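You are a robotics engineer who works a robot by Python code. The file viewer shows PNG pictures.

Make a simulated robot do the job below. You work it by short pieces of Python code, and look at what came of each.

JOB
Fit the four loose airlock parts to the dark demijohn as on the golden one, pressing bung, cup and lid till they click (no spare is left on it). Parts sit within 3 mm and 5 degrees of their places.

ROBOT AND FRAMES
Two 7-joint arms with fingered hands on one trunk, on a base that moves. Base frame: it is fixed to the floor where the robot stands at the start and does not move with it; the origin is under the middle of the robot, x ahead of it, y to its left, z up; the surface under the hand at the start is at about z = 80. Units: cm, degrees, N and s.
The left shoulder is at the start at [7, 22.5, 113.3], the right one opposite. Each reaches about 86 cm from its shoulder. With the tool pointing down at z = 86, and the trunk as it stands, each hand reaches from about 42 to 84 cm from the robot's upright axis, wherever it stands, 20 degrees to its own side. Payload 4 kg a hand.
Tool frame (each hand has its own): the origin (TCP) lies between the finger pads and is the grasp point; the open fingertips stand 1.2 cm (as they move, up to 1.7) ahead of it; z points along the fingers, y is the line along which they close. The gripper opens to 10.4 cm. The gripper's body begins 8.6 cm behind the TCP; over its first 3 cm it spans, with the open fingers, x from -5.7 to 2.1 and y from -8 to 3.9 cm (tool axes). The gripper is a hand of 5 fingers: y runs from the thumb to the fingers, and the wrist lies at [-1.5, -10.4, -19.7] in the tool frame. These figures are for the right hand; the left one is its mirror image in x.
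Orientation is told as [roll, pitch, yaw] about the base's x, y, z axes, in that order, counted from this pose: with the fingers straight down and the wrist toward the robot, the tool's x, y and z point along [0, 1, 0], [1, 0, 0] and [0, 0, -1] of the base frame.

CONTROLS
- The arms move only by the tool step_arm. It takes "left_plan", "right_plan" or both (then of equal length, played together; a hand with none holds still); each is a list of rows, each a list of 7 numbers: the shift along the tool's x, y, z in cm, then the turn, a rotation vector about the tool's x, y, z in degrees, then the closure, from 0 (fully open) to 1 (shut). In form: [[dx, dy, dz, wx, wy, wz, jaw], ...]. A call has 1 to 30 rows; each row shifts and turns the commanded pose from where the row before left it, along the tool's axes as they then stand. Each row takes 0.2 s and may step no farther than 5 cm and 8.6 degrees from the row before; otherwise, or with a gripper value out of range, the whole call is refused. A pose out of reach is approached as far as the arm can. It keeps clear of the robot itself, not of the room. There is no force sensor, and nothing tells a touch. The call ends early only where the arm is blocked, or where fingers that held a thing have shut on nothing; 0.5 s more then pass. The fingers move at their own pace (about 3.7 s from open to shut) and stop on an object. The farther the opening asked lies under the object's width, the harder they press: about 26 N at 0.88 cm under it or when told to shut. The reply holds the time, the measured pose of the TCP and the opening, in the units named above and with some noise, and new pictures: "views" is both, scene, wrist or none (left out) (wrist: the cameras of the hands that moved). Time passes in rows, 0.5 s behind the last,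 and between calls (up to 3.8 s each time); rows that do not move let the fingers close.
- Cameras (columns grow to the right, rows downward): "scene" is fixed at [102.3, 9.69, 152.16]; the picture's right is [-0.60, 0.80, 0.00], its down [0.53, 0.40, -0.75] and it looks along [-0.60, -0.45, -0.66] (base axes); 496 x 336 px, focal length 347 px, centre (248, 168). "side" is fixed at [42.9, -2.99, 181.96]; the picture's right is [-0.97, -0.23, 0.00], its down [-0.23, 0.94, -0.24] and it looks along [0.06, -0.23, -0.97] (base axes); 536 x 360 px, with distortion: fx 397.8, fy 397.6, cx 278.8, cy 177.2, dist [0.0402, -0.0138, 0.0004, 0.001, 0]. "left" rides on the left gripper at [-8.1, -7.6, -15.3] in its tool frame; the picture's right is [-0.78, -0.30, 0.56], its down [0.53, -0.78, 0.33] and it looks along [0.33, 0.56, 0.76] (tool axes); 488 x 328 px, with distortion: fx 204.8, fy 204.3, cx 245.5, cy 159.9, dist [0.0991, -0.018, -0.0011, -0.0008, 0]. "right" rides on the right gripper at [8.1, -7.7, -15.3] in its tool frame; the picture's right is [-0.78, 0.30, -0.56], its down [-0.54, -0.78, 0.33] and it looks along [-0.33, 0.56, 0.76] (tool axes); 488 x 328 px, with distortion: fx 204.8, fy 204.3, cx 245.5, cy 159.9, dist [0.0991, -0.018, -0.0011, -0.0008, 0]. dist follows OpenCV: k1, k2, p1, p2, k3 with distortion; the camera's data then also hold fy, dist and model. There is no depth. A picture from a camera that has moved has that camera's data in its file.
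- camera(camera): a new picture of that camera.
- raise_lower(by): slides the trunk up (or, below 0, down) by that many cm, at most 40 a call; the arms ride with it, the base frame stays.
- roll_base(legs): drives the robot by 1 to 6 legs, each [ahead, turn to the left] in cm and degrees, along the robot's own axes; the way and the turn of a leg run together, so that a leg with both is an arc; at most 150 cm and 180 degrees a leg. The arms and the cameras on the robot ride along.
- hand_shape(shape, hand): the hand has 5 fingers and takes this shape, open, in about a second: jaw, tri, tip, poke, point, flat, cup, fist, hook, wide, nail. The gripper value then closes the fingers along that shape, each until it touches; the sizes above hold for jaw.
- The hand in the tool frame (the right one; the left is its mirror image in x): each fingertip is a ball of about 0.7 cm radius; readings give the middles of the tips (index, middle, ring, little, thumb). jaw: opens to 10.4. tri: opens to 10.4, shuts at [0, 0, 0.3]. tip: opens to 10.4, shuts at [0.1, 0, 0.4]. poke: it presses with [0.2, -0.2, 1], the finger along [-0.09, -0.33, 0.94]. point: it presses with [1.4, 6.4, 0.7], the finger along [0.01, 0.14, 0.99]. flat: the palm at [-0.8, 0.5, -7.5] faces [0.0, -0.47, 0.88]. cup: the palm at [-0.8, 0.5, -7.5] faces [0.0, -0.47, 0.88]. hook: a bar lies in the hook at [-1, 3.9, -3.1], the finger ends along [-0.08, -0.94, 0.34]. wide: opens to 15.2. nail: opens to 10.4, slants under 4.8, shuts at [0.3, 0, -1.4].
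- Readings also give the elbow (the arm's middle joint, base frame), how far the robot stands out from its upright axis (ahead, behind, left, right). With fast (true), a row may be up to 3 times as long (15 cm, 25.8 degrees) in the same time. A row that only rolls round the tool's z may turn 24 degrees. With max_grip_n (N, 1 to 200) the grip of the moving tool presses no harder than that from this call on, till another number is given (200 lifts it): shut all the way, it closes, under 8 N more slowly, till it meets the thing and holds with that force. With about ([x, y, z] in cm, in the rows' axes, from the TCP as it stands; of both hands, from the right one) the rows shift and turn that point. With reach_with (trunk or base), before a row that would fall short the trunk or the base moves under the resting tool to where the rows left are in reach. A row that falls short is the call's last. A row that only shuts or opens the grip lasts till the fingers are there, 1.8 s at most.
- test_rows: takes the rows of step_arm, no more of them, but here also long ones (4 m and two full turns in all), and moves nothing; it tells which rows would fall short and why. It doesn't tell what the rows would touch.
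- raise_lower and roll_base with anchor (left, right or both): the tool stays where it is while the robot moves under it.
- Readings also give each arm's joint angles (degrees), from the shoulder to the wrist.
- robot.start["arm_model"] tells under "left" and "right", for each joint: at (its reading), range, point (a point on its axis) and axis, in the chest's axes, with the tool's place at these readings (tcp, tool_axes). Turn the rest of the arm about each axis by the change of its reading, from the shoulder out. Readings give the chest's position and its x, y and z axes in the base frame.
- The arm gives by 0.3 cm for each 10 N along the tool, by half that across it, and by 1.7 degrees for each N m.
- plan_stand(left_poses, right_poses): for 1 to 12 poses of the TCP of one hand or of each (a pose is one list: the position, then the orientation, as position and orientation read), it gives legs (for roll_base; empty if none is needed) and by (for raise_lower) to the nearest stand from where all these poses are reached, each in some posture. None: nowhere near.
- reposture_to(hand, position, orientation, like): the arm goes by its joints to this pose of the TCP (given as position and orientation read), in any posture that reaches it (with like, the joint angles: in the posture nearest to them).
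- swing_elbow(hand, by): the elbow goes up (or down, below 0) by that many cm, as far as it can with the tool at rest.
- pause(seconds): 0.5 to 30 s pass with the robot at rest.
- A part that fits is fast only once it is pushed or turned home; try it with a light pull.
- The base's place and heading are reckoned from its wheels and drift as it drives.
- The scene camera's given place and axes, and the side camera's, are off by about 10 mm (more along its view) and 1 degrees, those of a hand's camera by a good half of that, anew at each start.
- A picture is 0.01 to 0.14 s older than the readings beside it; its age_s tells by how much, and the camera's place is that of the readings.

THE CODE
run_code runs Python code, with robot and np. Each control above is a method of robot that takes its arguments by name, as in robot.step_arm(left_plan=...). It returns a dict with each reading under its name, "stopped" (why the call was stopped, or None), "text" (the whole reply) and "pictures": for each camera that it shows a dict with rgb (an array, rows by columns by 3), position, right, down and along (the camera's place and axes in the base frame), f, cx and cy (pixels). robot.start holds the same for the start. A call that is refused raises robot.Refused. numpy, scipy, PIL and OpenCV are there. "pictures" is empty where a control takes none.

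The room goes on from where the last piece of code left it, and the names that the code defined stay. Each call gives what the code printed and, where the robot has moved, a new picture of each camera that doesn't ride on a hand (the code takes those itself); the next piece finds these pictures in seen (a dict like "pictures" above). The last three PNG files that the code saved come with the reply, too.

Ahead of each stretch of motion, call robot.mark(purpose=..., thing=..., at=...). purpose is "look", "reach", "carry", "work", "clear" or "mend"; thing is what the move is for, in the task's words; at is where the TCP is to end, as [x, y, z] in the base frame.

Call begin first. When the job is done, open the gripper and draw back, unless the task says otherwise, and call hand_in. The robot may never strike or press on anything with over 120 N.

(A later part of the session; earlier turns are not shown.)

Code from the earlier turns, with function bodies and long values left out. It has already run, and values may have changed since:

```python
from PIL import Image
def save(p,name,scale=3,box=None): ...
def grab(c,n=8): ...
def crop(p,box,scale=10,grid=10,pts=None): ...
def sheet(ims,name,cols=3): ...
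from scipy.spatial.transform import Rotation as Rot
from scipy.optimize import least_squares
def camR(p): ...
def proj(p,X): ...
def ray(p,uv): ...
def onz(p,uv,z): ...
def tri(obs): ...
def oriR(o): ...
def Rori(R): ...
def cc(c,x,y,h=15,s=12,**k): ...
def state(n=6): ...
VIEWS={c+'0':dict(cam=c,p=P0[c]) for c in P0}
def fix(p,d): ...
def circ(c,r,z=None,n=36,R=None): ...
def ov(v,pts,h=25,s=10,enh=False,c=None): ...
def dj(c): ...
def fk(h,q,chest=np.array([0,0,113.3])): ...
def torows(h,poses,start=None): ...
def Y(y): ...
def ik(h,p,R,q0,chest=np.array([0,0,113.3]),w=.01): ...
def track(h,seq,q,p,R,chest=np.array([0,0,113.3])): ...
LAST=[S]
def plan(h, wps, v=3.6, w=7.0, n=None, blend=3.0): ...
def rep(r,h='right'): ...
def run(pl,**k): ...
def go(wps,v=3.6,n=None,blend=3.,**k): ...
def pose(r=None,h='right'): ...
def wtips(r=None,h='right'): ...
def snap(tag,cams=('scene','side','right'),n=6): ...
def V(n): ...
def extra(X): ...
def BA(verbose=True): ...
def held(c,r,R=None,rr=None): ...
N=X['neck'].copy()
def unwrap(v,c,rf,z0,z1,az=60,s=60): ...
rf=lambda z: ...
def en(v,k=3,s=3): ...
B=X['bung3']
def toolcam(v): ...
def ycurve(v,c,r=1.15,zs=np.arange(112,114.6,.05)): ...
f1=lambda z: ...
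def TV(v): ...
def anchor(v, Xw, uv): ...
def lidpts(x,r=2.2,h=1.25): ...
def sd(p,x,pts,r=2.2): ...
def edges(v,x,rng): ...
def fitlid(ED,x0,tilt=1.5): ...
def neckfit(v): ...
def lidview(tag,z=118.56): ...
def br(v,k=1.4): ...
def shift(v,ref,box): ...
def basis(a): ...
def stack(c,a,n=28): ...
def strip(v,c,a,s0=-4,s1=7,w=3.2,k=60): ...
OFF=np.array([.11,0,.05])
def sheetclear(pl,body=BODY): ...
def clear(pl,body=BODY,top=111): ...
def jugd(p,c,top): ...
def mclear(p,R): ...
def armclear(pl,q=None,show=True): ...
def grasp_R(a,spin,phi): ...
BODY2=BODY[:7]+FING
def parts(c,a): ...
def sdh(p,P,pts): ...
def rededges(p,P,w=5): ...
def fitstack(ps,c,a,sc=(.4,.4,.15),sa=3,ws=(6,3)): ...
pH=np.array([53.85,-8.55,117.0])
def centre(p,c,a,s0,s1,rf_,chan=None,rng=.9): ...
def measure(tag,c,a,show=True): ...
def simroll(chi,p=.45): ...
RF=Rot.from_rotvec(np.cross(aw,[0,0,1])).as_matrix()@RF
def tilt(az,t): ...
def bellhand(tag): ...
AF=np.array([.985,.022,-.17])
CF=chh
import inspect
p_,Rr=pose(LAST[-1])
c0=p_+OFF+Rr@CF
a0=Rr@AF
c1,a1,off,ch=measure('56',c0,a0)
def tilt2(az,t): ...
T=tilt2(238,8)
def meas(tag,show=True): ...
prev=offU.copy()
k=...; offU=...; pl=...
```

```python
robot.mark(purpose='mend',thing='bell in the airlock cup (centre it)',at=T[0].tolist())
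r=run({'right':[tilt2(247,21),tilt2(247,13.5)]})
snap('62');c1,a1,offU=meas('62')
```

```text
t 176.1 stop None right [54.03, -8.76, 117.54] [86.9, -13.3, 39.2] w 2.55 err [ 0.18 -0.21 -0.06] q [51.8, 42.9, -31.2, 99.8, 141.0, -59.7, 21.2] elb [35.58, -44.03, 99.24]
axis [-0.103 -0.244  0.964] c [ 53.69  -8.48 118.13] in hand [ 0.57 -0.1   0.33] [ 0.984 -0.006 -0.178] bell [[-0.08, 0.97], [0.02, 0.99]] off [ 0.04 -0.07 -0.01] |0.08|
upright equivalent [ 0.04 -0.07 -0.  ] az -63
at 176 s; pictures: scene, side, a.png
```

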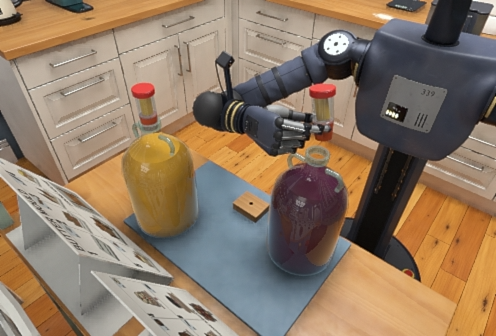

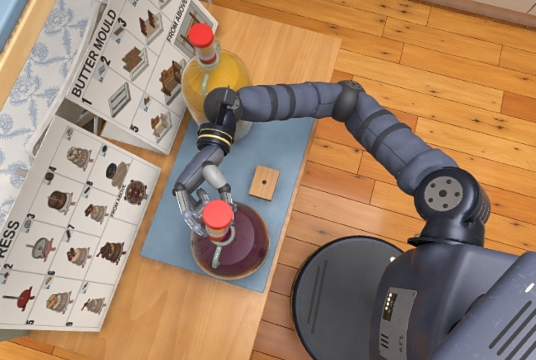

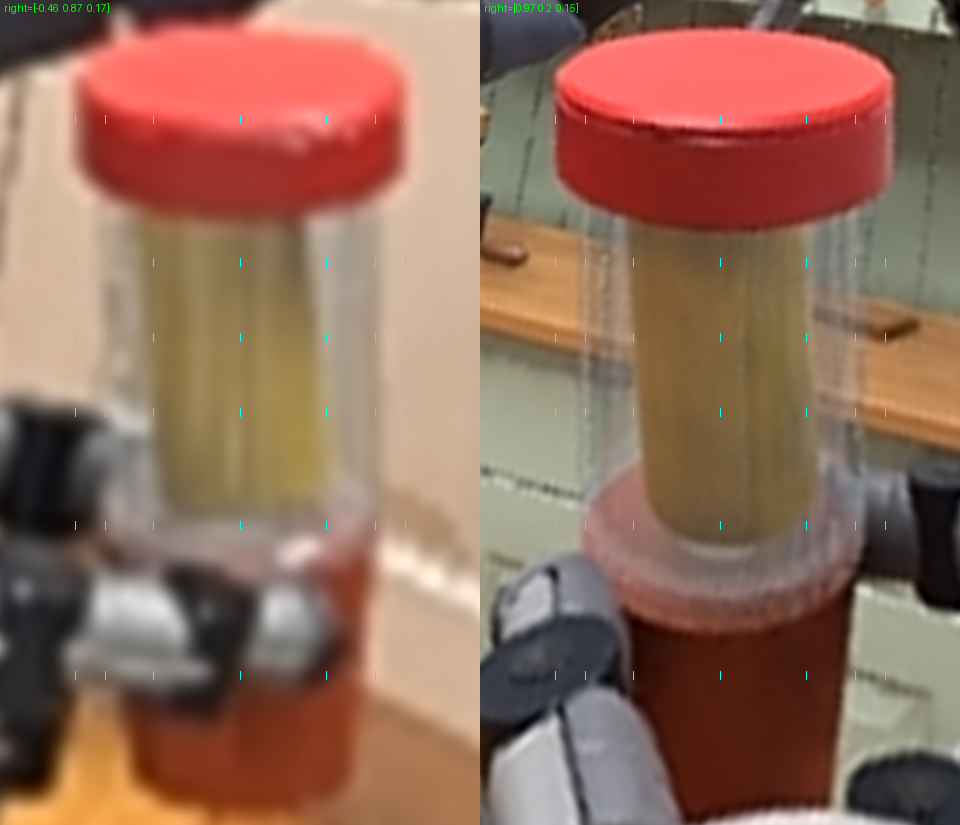

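```python
pI=np.array([53.83,-8.42,116.0])
robot.mark(purpose='carry',thing='airlock stack to the dark demijohn neck',at=pI.tolist())
pl=plan('right',[(pI,RF,.82)],v=1,w=3);clear(pl,BODY2);armclear(pl)
r=run({'right':pl})
snap('63');c1,a1,offU=meas('63')
```

```text
dark [19.4, 14.5, 9.2, 4.9, 3.8, 6.5, 5.8, 4.9, 4.0, 4.6, 3.8, 3.1, 3.4, 3.1, 4.6, 5.6, 6.6]
gold [14.2, 7.3, 13.0, 18.5, 23.3, 22.7, 22.7, 27.4, 27.1, 26.1, 26.2, 25.5, 24.7, 24.2, 23.1, 20.9, 17.8]
forearm dark/gold [14.6  7.4] q [ 59.  47. -38. 100. 135. -64.  32.] elb [ 36. -46. 103.] e 0.00
t 177.7 stop None right [54.17, -8.53, 115.89] [80.5, -1.6, 40.2] w 2.58 err [ 0.34 -0.11 -0.11] q [59.0, 46.3, -37.5, 99.3, 135.4, -64.0, 31.4] elb [36.47, -45.58, 102.39]
axis [-0.022 -0.031  0.999] c [ 53.91  -8.19 116.44] in hand [ 0.56 -0.09  0.32] [ 0.985 -0.008 -0.174] bell [[0.04, 0.99], [0.12, 1.01]] off [0.1  0.08 0.  ] |0.13|
upright equivalent [0.1  0.08 0.  ] az 39
at 178 s; pictures: scene, side, a.png
```

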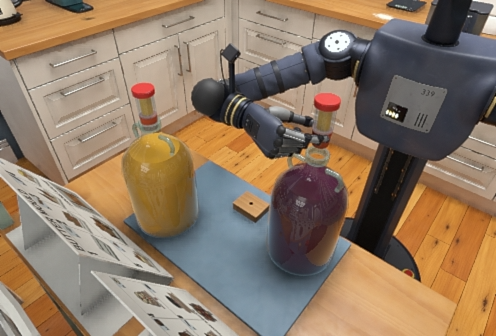

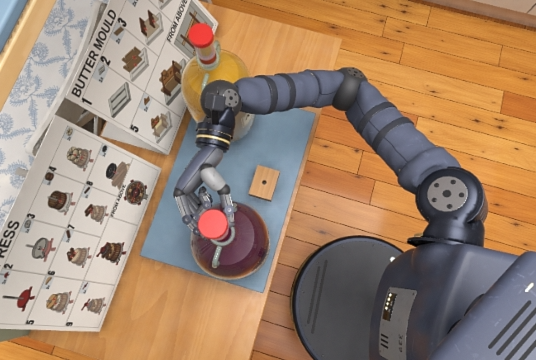

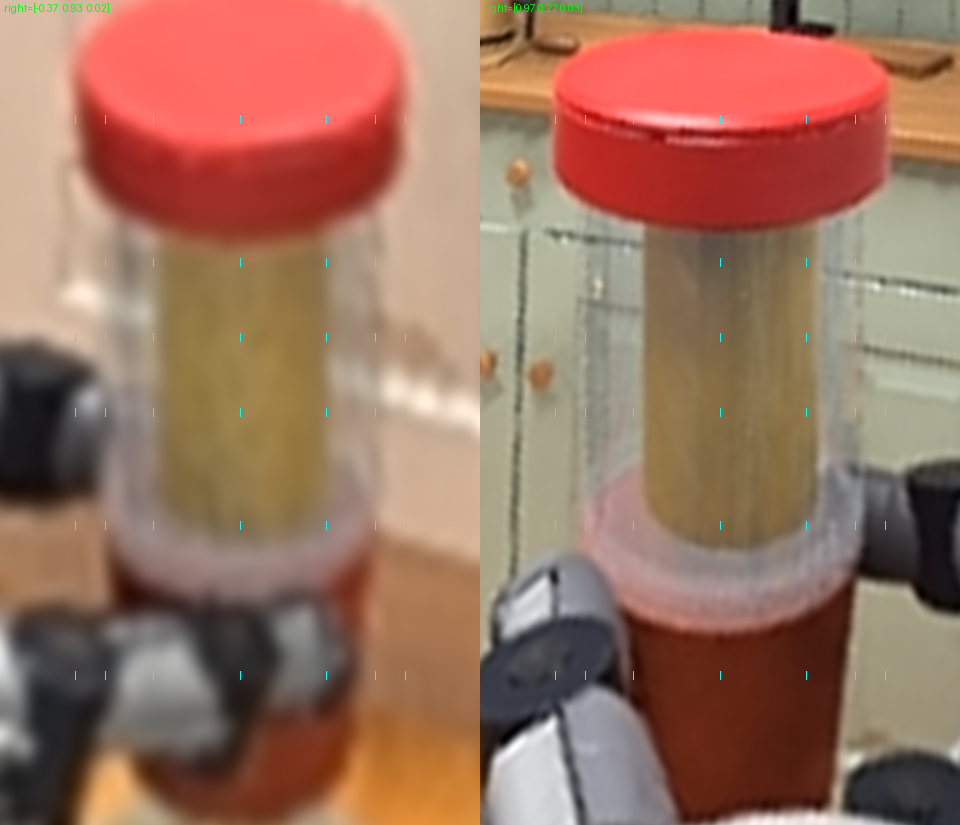

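```python
print(BODY2)
c2,a2=fitstack([V('scene63'),V('side63')],c1,a1);print(c2.round(2),a2.round(3))
c3,a3=fitstack([V('scene63'),V('side63'),V('right63')],c1,a1);print(c3.round(2),a3.round(3))
```

```text
[((8.5, -8.4, -16.3), 2.3), ((-1.5, -10.4, -19.7), 3.8), ((-1.5, -6, -14), 3.6), ((-2.5, -1, -9), 3.4), ((-4.3, 2, -6), 1.5), ((0, 2, -8), 2.4), ((0, -4, -6), 2), ((-1, 3.4, -4), 0.95), ((-1, 1, -3.2), 0.9), ((-0.9, -0.3, -4.2), 0.75), ((-2.7, 2.8, -4.3), 0.95), ((-2.6, 0.4, -4.1), 0.9), ((-4.2, 2, -5), 0.95), ((-3.9, 0, -4.9), 0.9), ((-3.6, -0.8, -6.2), 0.75), ((-4.6, 0, -8), 1.3), ((-4.4, -4, -10), 1.5)]
fit n [[11, 72], [25, 59]] med res 0.27
[ 53.37  -8.16 116.46] [ 0.025 -0.059  0.998]
fit n [[14, 72], [15, 58], [24, 71]] med res 0.27
[ 53.73  -8.12 116.54] [-0.028 -0.063  0.998]
at 178 s; pictures: none, as the robot has not moved
```

```python
def lidfit(tag,c,cams=('scene','side')):
    ps=[V(k+tag) for k in cams];x=np.zeros(3);a=np.array([0,0,1.])
    for w in(5,3):
        E_=[rededges(p,parts(c+x,a)[1],w) for p in ps]
        f=lambda x:np.concatenate([sdh(p,parts(c+x,a)[1],e) for p,e in zip(ps,E_)])/1.5
        x=least_squares(f,x,loss='cauchy',f_scale=.4).x
    return c+x+[0,0,6.0]
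p_,Rr=pose(LAST[-1]);ck=p_+OFF+Rr@CF;ak=Rr@AF
print('kin',ck.round(2),ak.round(3),'lid',lidfit('63',ck).round(2))
print([k for k in VIEWS if k.startswith('side')])
for t in ['29','30','31','32','33','34','35','36']:
    if 'side'+t in VIEWS and 'scene'+t in VIEWS:
        try: print(t,lidfit(t,B).round(2))
        except Exception as e: print(t,e)
pts=stack(ck,ak)+[circ(N,1.68,n=28),circ(N,2.3,n=28)]
sheet([ov('scene63',pts,42,8),ov('side63',pts,34,10),ov('right63',pts,84,4)],'a.png',3)
```

```text
kin [ 53.95  -8.28 116.44] [-0.001 -0.008  1.   ] lid [ 53.51  -8.47 122.47]
['side0', 'side1', 'side2', 'side3', 'side4', 'side5', 'side6', 'side7', 'side8', 'side9', 'side10', 'side11', 'side12', 'side13', 'side14', 'side15', 'side16', 'side17', 'side18', 'side19', 'side20', 'side21', 'side22', 'side23', 'side24', 'side25', 'side26', 'side27', 'side28', 'side29', 'side30', 'side31', 'side32', 'side33', 'side34', 'side35', 'side36', 'side37', 'side38', 'side39', 'side40', 'side41', 'side42', 'side43', 'side44', 'side45', 'side46', 'side47', 'side48', 'side49', 'side50', 'side51', 'side52', 'side53', 'side54', 'side56', 'side57', 'side58', 'side59', 'side60', 'side61', 'side62', 'side63']
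29 [ 53.67  -8.36 118.87]
30 [ 53.6   -8.35 118.61]
31 [ 53.7   -8.44 118.89]
32 [ 54.03  -8.75 119.19]
33 [ 53.63  -8.36 118.58]
34 [ 53.76  -8.38 118.93]
35 [ 54.44  -9.   118.02]
36 [ 53.65  -8.21 118.84]
at 178 s; pictures: none, as the robot has not moved
```

```python
ov('scene63',pts,42,8).save('o1.png');ov('side63',pts,34,10).save('o2.png');ov('right63',pts,84,4).save('o3.png')
```

```text
at 178 s; pictures: o1.png, o2.png, o3.png
```

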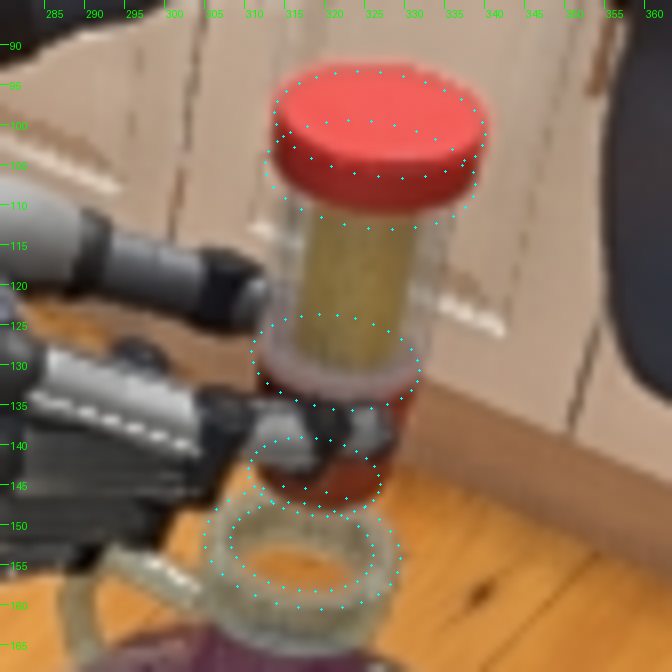

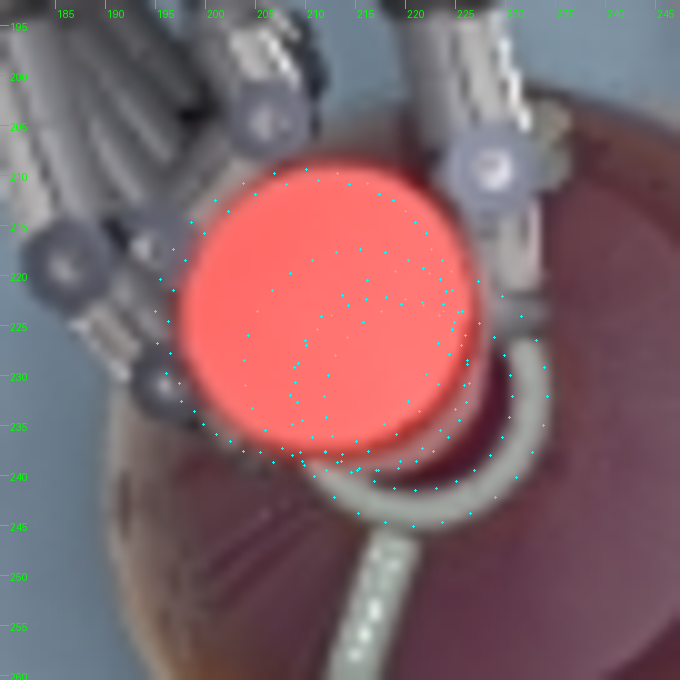

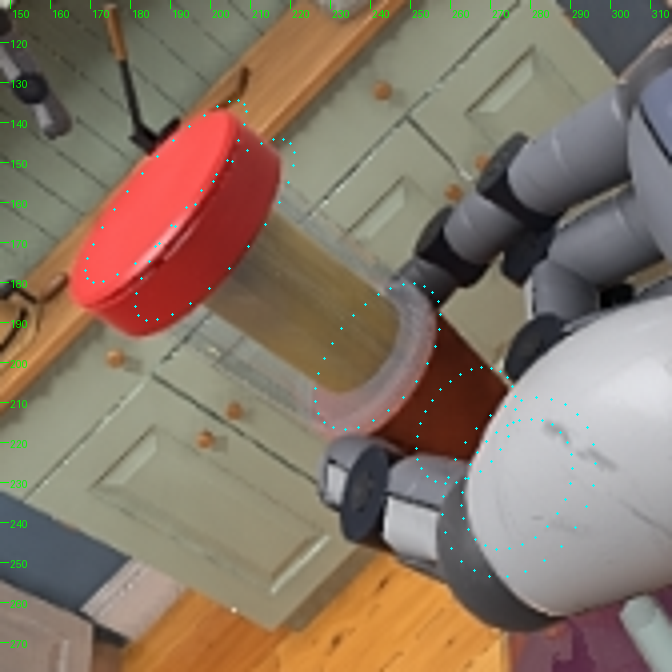

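```python
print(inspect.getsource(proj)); 
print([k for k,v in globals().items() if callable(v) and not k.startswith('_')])
z=np.array([0,0,1.]);cB=B+[0,0,3.86]
ps=V('scene63')
for nm,s0,s1,rf_,ch_ in(('lid',5.0,5.8,lambda s:2.2+0*s,(.6,-1,-.6)),('bungtop',-.7,-.1,lambda s:1.84+.107*s,(0,-1,-.5)),('bunglow',-3.2,-2.8,lambda s:1.84+.107*s,(-.3,-1,-.5))):
    print(nm,centre(ps,cB,z,s0,s1,rf_,ch_))
sheet([strip(ps,cB,z,-7,8,3.2,60),strip(V('scene33'),B,z,-7,8,3.2,60),strip(V('right63'),cB,z,-7,8,3.2,60)],'o1.png',3)
Image.fromarray(np.clip(VIEWS['right63']['p']['rgbf'],0,255).astype(np.uint8)).resize((1464,984),Image.LANCZOS).save('o2.png')
```

```text
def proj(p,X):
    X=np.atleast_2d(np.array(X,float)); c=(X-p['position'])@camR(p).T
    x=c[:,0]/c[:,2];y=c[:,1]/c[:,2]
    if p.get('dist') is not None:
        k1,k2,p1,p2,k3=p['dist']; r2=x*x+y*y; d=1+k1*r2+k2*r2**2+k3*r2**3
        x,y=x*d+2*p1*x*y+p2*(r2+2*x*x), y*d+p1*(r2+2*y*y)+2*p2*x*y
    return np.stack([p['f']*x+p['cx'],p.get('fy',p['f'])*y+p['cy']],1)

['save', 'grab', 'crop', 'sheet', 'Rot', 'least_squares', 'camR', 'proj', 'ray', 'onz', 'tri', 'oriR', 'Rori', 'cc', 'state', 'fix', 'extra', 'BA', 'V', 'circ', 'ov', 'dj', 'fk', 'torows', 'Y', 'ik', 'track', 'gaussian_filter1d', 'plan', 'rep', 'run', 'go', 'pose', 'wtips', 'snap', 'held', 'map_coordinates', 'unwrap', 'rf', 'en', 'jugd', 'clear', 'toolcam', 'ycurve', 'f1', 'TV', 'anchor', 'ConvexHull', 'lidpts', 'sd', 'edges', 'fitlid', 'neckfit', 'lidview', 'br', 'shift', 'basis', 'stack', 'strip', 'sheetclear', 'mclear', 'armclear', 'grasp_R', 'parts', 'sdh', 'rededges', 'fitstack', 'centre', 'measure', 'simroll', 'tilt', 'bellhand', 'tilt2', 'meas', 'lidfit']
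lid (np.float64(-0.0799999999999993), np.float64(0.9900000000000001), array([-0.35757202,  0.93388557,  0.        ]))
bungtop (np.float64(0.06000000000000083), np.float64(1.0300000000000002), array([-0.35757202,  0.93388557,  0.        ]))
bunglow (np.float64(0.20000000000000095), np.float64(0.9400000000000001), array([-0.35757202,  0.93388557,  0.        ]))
at 178 s; pictures: o1.png, o2.png
```

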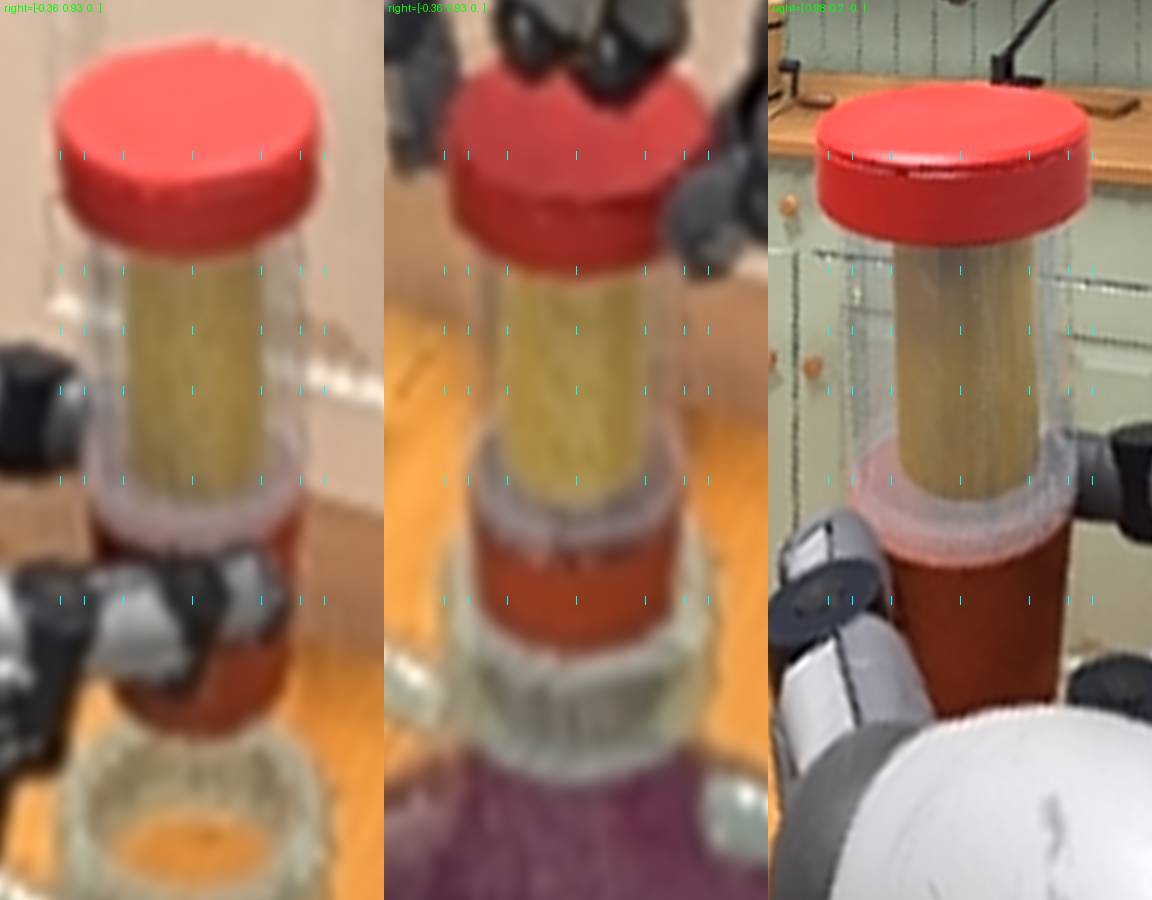

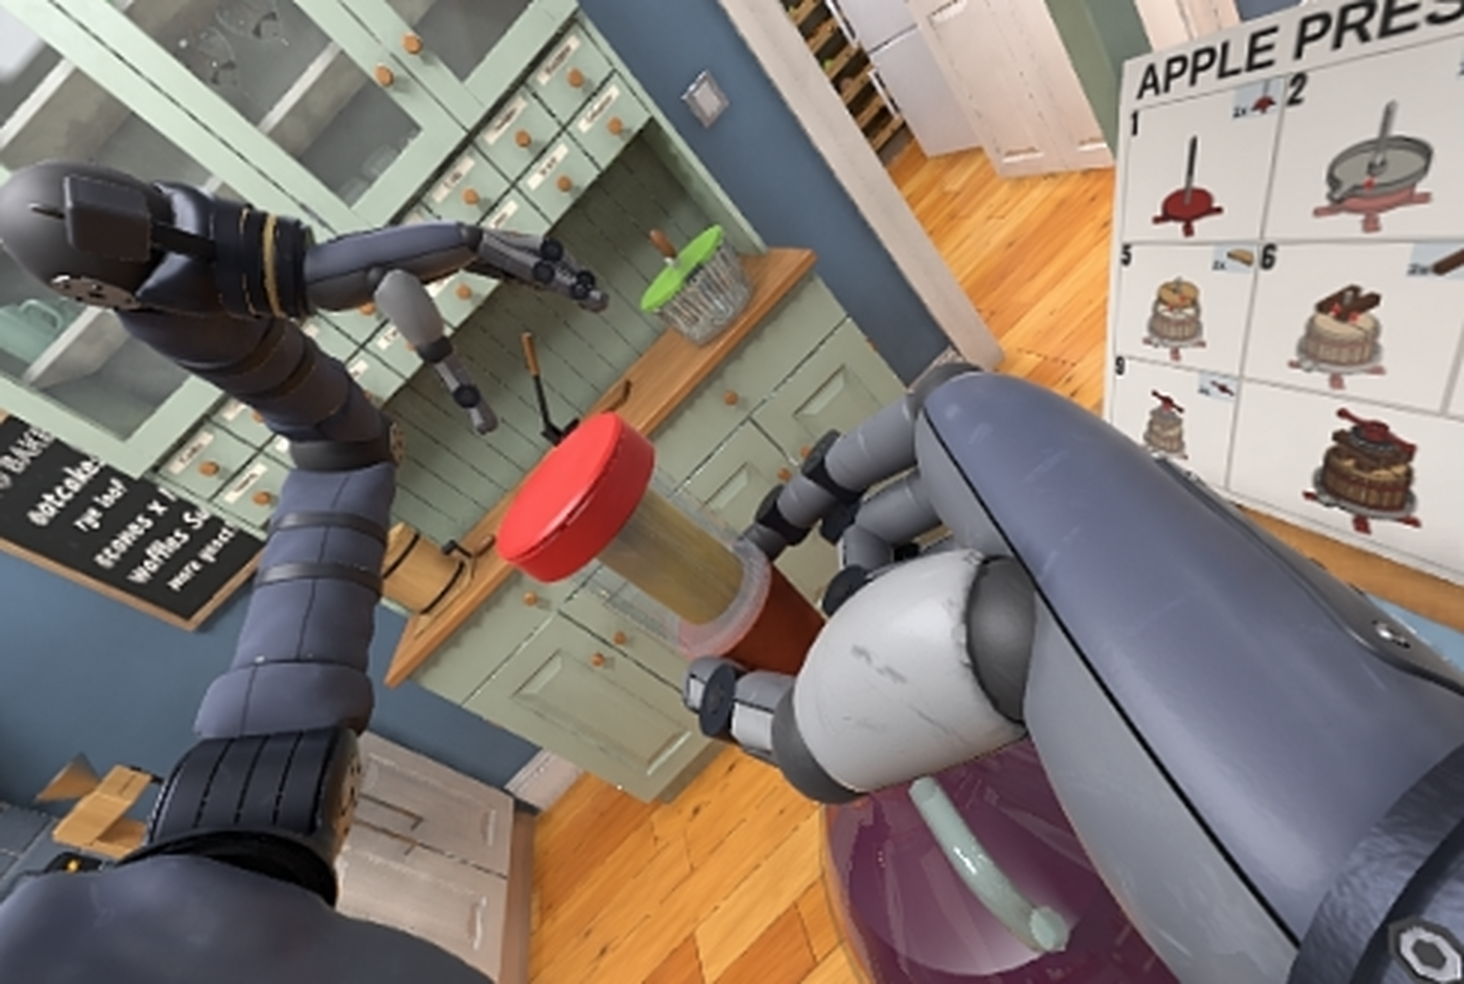

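```python
a_=np.array([-.022,-.036,1]);a_/=np.linalg.norm(a_)
Rc=Rot.from_rotvec(np.cross(a_,z)).as_matrix()
AF=pose(LAST[-1])[1].T@a_;print(AF)
RG=Rc@RF;print(Rori(RG))
pJ=np.array([53.83,-8.52,113.95])
robot.mark(purpose='carry',thing='airlock stack to the dark demijohn neck',at=pJ.tolist())
pl=plan('right',[(pJ,RG,.82)],v=.6,w=1);clear(pl,BODY2);armclear(pl)
clear([(pJ-[0,0,2],RG,.82)],BODY2)
r=run({'right':pl})
snap('64');c1,a1,offU=meas('64',False)
def align(tag,show=True):
    p_,Rr=pose(VIEWS['right'+tag]['r']);ck=p_+OFF+Rr@CF
    L=lidfit(tag,ck+[-.25,0,0]);cB=np.r_[B[:2],L[2]-6];print('lid',L.round(2),'kin',ck.round(2))
    ps=V('scene'+tag);ph=V('right'+tag)
    print('scene',[round(float(centre(ps,cB,z,s0,s1,rf_,ch_)[0]),2) for s0,s1,rf_,ch_ in((5.0,5.8,lambda s:2.2+0*s,(.6,-1,-.6)),(-.7,-.1,lambda s:1.84+.107*s,(0,-1,-.5)))],
      'hand',[round(float(centre(ph,cB,z,s0,s1,rf_,ch_,.6)[0]),2) for s0,s1,rf_,ch_ in((5.0,5.8,lambda s:2.2+0*s,(.6,-1,-.6)),(-.25,.15,lambda s:1.83+0*s,(1,-1,0)))])
    if show:sheet([strip(ps,cB,z,-6,8,3.2,60),strip(ph,cB,z,-6,8,3.2,60),strip(TV('right'+tag),CF,AF,-6,8,3.2,60)],'o1.png',3)
align('64')
ov('side64',[circ(N,1.68,n=28),circ(N,2.3,n=28)],34,10).save('o2.png')
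```

```text
[ 0.98393383 -0.01209198 -0.17812355]
[79.52188501  0.89829884 40.01192144]
dark [18.2, 15.0, 9.0, 4.3, 3.5, 5.2, 4.5, 3.4, 2.1, 3.0, 2.7, 1.9, 3.1, 2.6, 4.1, 5.3, 6.1]
gold [15.7, 7.3, 12.8, 17.8, 22.7, 21.9, 22.1, 26.7, 26.5, 25.4, 25.6, 24.9, 24.0, 23.5, 22.5, 20.3, 17.2]
forearm dark/gold [15.1  7.4] q [ 58.  47. -39. 100. 134. -64.  32.] elb [ 36. -46. 102.] e 0.00
dark [16.9, 14.2, 7.9, 3.4, 2.7, 4.2, 3.3, 2.5, 0.7, 1.7, 2.5, 1.6, 2.5, 2.4, 3.5, 4.2, 5.3]
gold [15.0, 7.2, 11.9, 17.3, 22.0, 21.3, 21.6, 26.3, 26.0, 25.0, 24.9, 24.2, 23.3, 22.8, 21.8, 19.7, 16.7]
t 179.2 stop None right [54.09, -8.64, 113.92] [79.7, 1.0, 40.2] w 2.51 err [ 0.26 -0.12 -0.03] q [57.8, 47.0, -38.5, 99.4, 134.5, -65.0, 31.6] elb [35.68, -45.65, 102.06]
axis [-0.005  0.008  1.   ] c [ 53.87  -8.33 114.47] in hand [ 0.56 -0.1   0.33] [ 0.985 -0.016 -0.17 ] bell [[0.0, 0.97], [0.14, 1.01]] off [0.13 0.05 0.  ] |0.14|
upright equivalent [0.13 0.05 0.01] az 20
lid [ 53.63  -8.37 120.45] kin [ 53.88  -8.37 114.47]
scene [0.0, -0.04] hand [0.1, -0.22]
at 179 s; pictures: scene, side, o1.png, o2.png
```

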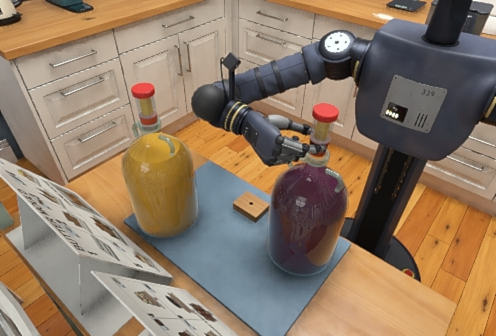

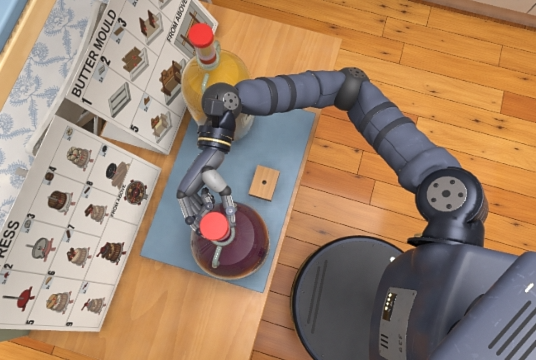

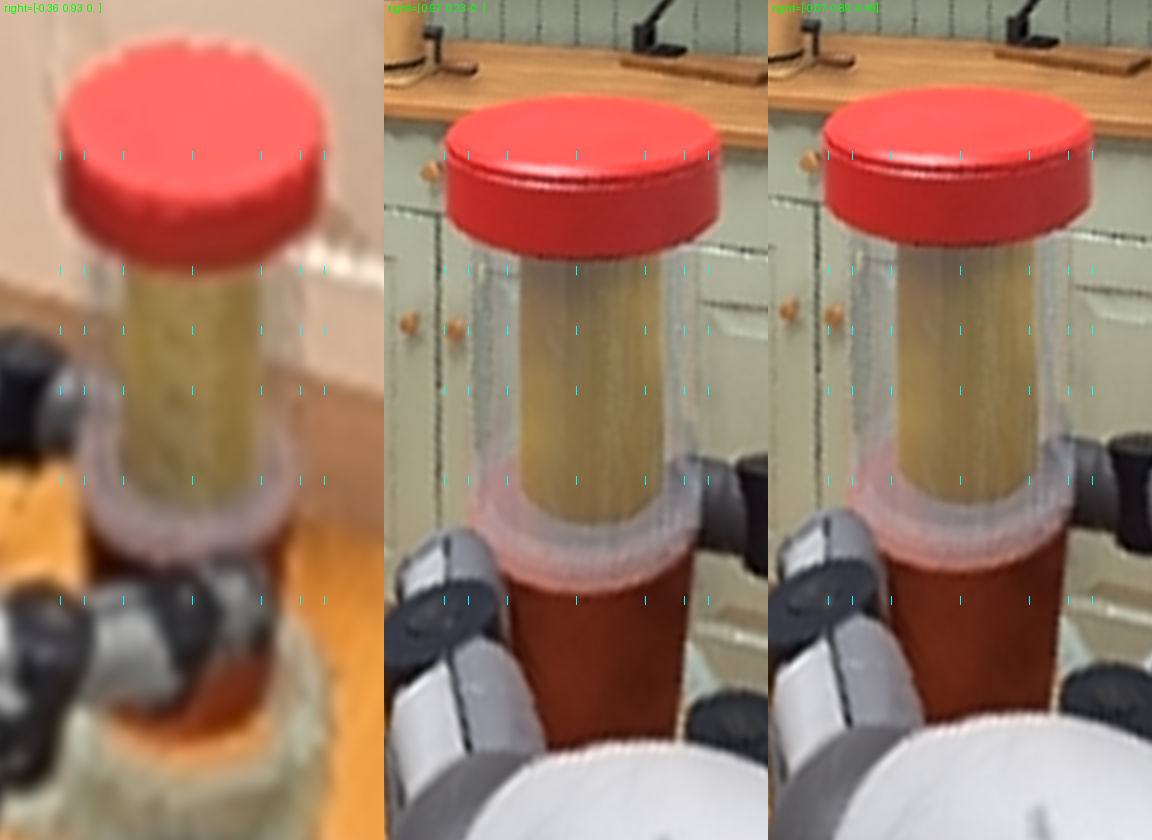

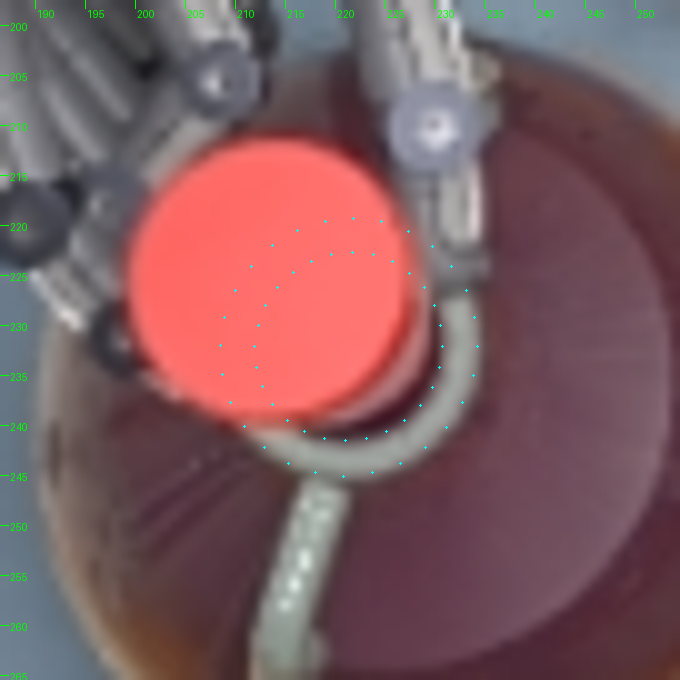

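```python
pK=np.array([53.84,-8.49,112.45])
robot.mark(purpose='carry',thing='bung into the dark demijohn neck',at=pK.tolist())
r=run({'right':plan('right',[(pK,RG,.82)],v=.5,w=1)})
snap('65');c1,a1,offU=meas('65',False);align('65');print(wtips().round(2))
```

```text
t 180.7 stop None right [54.11, -8.63, 112.51] [79.7, 1.0, 40.2] w 2.57 err [ 0.27 -0.14  0.06] q [55.9, 46.9, -38.5, 99.5, 134.1, -64.7, 29.9] elb [35.3, -45.9, 101.33]
axis [-0.008  0.007  1.   ] c [ 53.86  -8.27 113.06] in hand [ 0.56 -0.1   0.33] [ 0.986 -0.019 -0.168] bell [[0.0, 0.95], [0.14, 1.01]] off [0.13 0.05 0.  ] |0.14|
upright equivalent [0.13 0.05 0.01] az 20
lid [ 53.61  -8.3  118.97] kin [ 53.9   -8.36 113.06]
scene [0.06, 0.0] hand [0.12, -0.16]
[[ 55.37  -7.05 112.34]
 [ 57.8  -13.3  112.69]
 [ 58.28 -14.3  111.22]
 [ 58.64 -14.83 110.2 ]
 [ 52.24  -9.95 112.44]]
at 181 s; pictures: scene, side, o1.png
```

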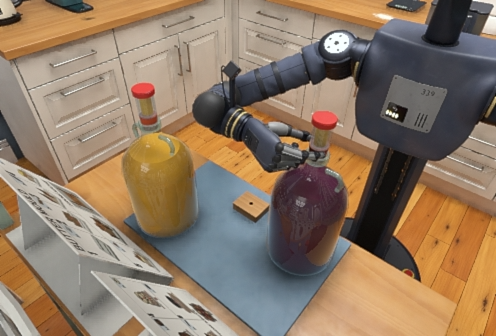

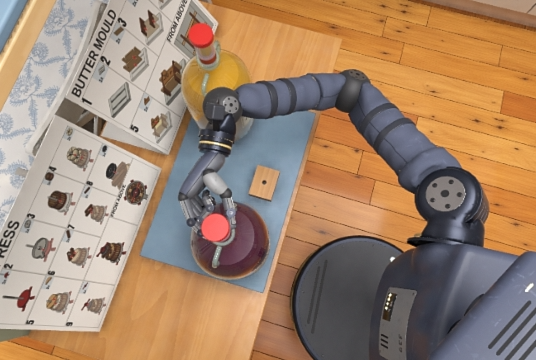

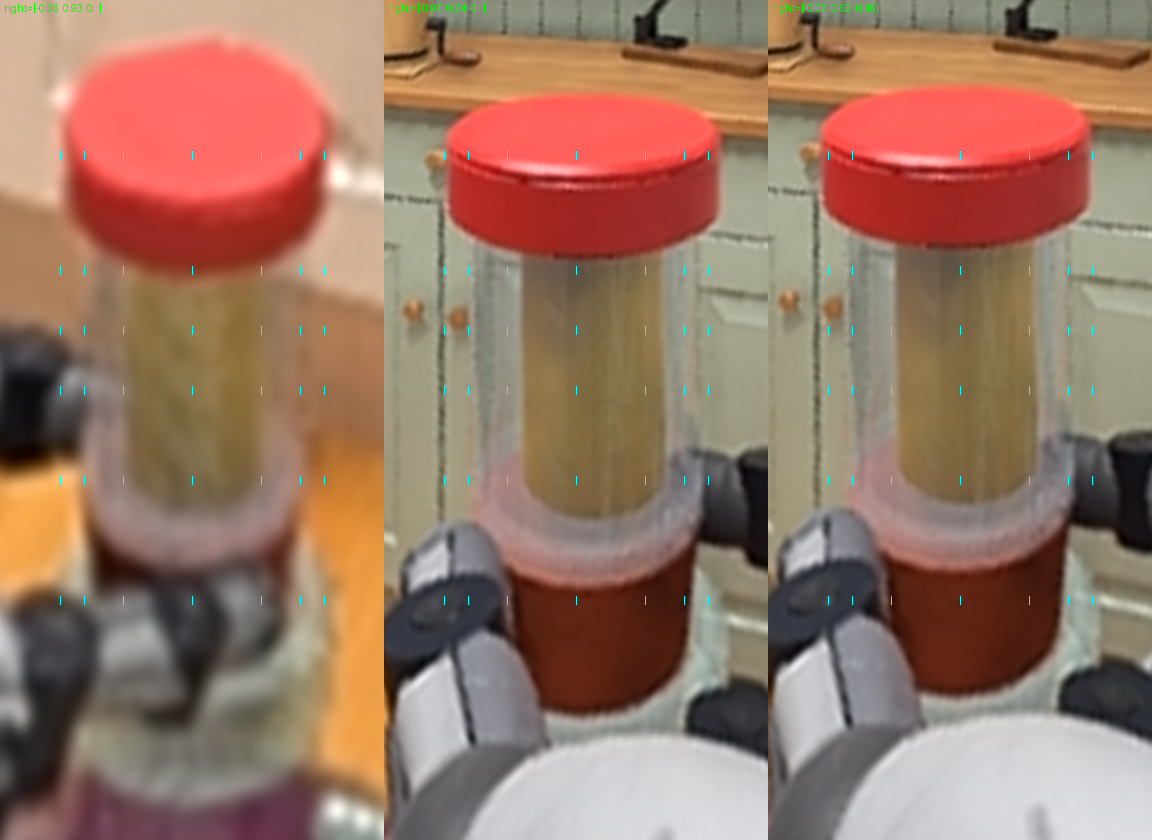

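```python
pL=np.array([53.85,-8.50,111.55])
robot.mark(purpose='work',thing='bung (press home)',at=pL.tolist())
r=run({'right':plan('right',[(pL,RG,.82)],n=5)})
snap('66');c1,a1,offU=meas('66',False);align('66');print(wtips().round(2),r['right_fingertips'])
```

```text
t 182.2 stop None right [53.98, -8.69, 111.97] [79.7, 1.0, 40.0] w 2.6 err [ 0.13 -0.19  0.42] q [54.9, 47.1, -38.4, 99.7, 133.9, -64.4, 29.3] elb [35.32, -46.1, 101.03]
axis [-0.008 -0.008  1.   ] c [ 53.73  -8.31 112.52] in hand [ 0.56 -0.1   0.33] [ 0.983 -0.029 -0.18 ] bell [[0.0, 0.94], [0.12, 1.01]] off [0.11 0.04 0.  ] |0.12|
upright equivalent [0.11 0.04 0.01] az 21
lid [ 53.63  -8.37 118.63] kin [ 53.77  -8.42 112.52]
scene [0.0, 0.02] hand [-0.1, -0.06]
[[ 55.23  -7.07 112.05]
 [ 57.66 -13.38 112.15]
 [ 58.13 -14.37 110.68]
 [ 58.49 -14.9  109.66]
 [ 52.13  -9.92 112.07]] [[0.19, 2.0, 0.41], [-0.89, -0.2, -5.89], [-2.53, -0.45, -6.68], [-3.65, -0.5, -7.12], [0.1, -2.21, 0.23]]
at 182 s; pictures: scene, side, o1.png
```

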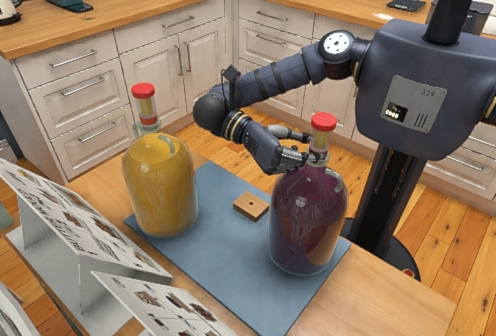

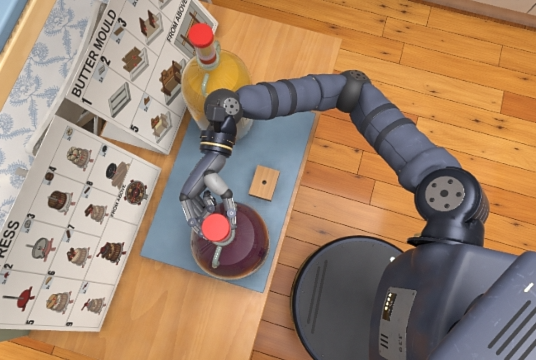

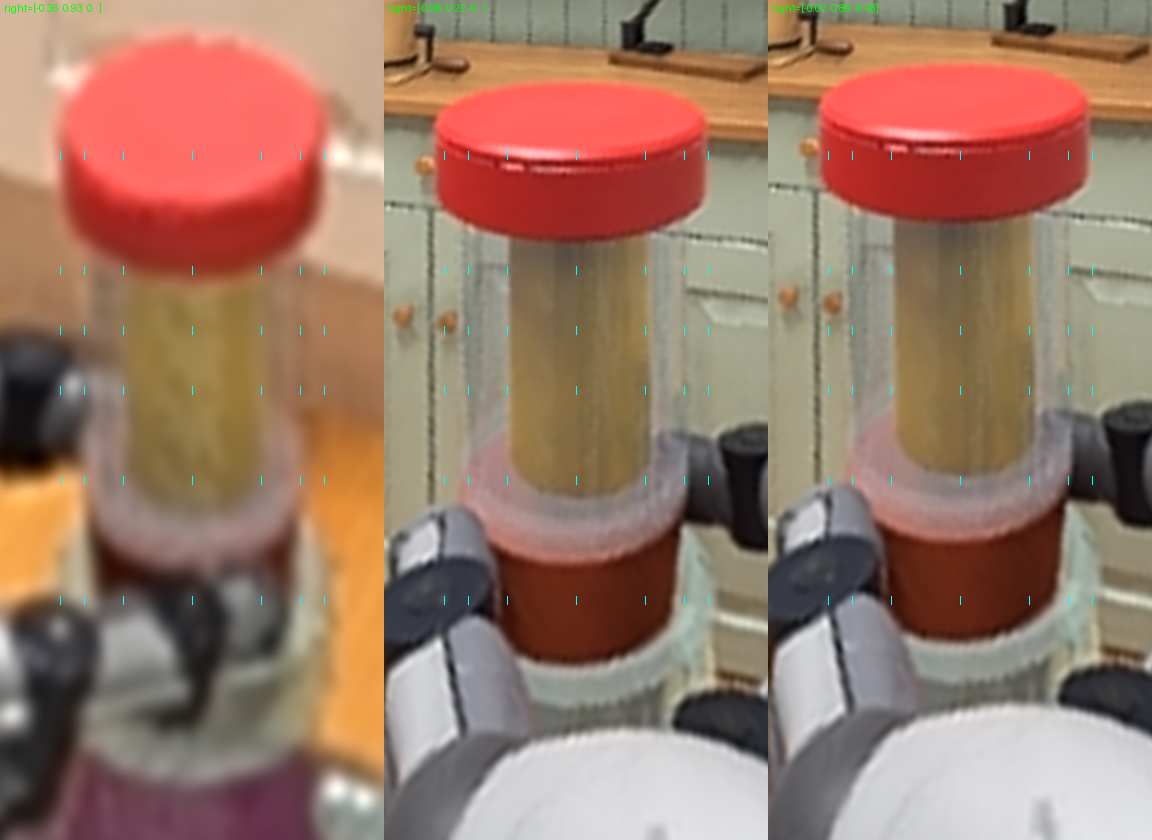

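```python
pL=np.array([53.88,-8.48,111.3])
robot.mark(purpose='work',thing='bung (press home)',at=pL.tolist())
r=run({'right':plan('right',[(pL,RG,.82)],n=2)})
snap('67');c1,a1,offU=meas('67',False);align('67');print(wtips().round(2),r['right_fingertips'])
print([shift('scene'+t,'scene66',(308,106,340,134)) for t in('65','67')])
```

```text
t 183.1 stop None right [53.97, -8.64, 111.85] [79.8, 0.4, 40.2] w 2.55 err [ 0.09 -0.16  0.55] q [54.4, 46.9, -38.1, 99.6, 134.2, -64.4, 28.4] elb [34.95, -46.06, 100.73]
axis [-0.003 -0.004  1.   ] c [ 53.73  -8.3  112.4 ] in hand [ 0.56 -0.06  0.31] [ 0.984 -0.012 -0.178] bell [[0.0, 0.94], [0.14, 1.01]] off [0.13 0.05 0.  ] |0.14|
upright equivalent [0.13 0.05 0.  ] az 21
lid [ 53.62  -8.36 118.62] kin [ 53.76  -8.38 112.4 ]
scene [0.0, 0.02] hand [0.08, 0.06]
[[ 55.22  -7.03 111.8 ]
 [ 57.66 -13.32 112.02]
 [ 58.15 -14.3  110.55]
 [ 58.52 -14.82 109.52]
 [ 52.12  -9.89 111.98]] [[0.04, 1.99, 0.42], [-0.89, -0.2, -5.89], [-2.53, -0.45, -6.68], [-3.65, -0.5, -7.12], [0.16, -2.22, 0.22]]
[array([ 0.63, -1.62]), array([0.05, 0.07])]
at 183 s; pictures: scene, side, o1.png
```

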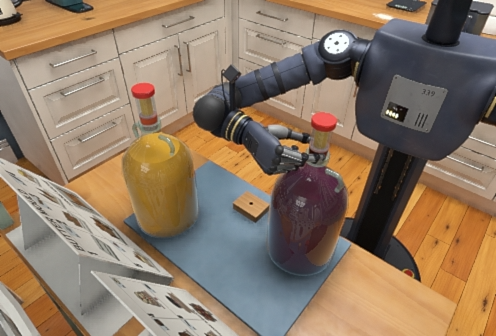

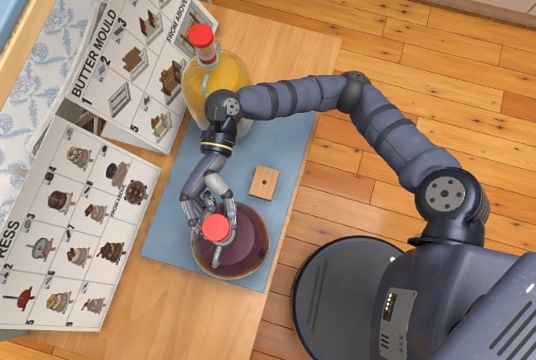

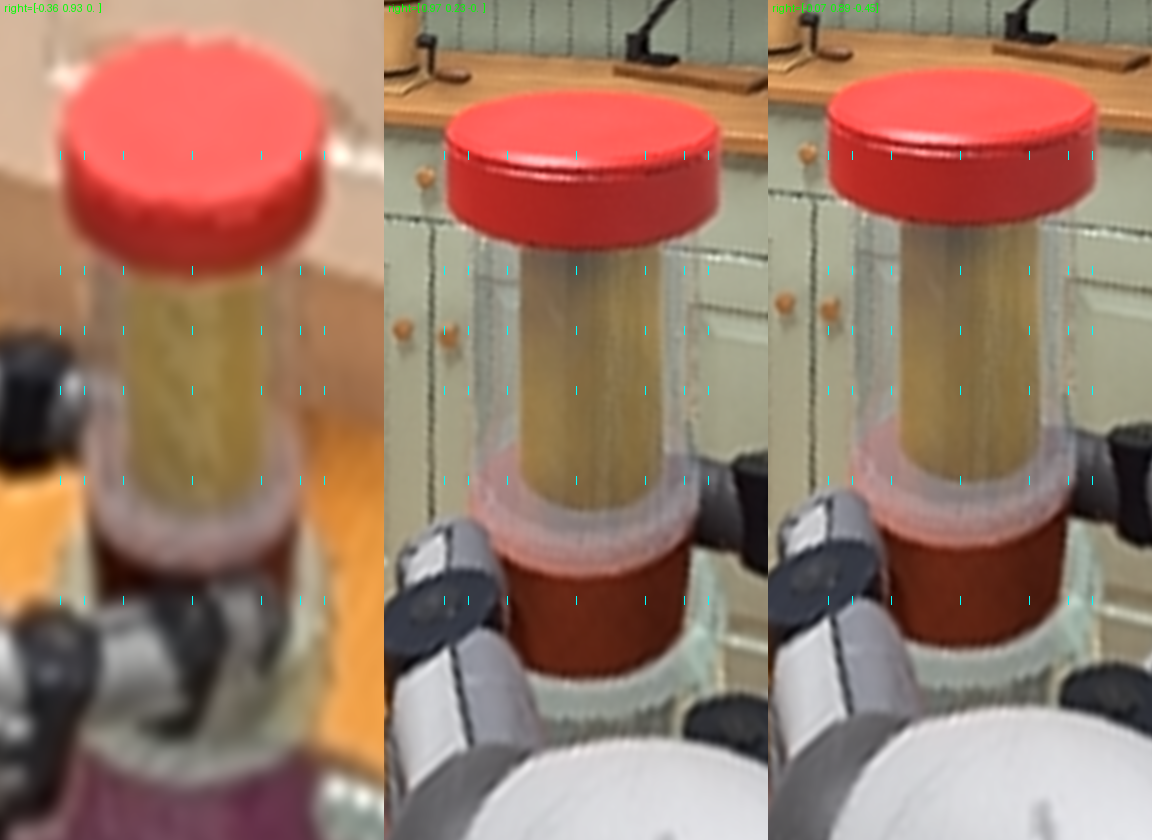

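```python
pM=np.array([53.82,-8.50,112.1])
robot.mark(purpose='work',thing='bung (light pull to check)',at=pM.tolist())
r=run({'right':plan('right',[(pM,RG,.82)],n=4)})
snap('68');c1,a1,offU=meas('68',False);align('68');print(wtips().round(2),r['right_fingertips'])
print([shift('scene'+t,'scene66',(308,106,340,134)) for t in('65','67','68')],[shift('side'+t,'side66',(198,210,232,244)) for t in('65','67','68')])
```

```text
t 184.3 stop None right [54.01, -8.6, 112.02] [79.8, 1.3, 40.2] w 2.51 err [ 0.19 -0.1  -0.08] q [55.1, 46.9, -38.4, 99.7, 133.8, -64.7, 29.6] elb [35.24, -45.92, 100.95]
axis [0.003 0.    1.   ] c [ 53.79  -8.29 112.57] in hand [ 0.56 -0.1   0.33] [ 0.984 -0.02  -0.179] bell [[0.0, 0.95], [0.14, 1.01]] off [ 0.13  0.05 -0.  ] |0.14|
upright equivalent [0.13 0.05 0.01] az 21
lid [ 53.6   -8.38 118.62] kin [ 53.8   -8.33 112.57]
scene [0.0, 0.02] hand [0.16, -0.1]
[[ 55.3   -6.94 112.09]
 [ 57.7  -13.27 112.19]
 [ 58.18 -14.27 110.72]
 [ 58.53 -14.8  109.7 ]
 [ 52.05  -9.85 112.16]] [[0.19, 2.05, 0.41], [-0.89, -0.2, -5.89], [-2.53, -0.45, -6.68], [-3.65, -0.5, -7.12], [0.14, -2.31, 0.29]]
[array([ 0.63, -1.62]), array([0.05, 0.07]), array([ 0.05, -0.  ])] [array([-0.37,  0.03]), array([0.1 , 0.04]), array([0.09, 0.03])]
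at 184 s; pictures: scene, side, o1.png
```

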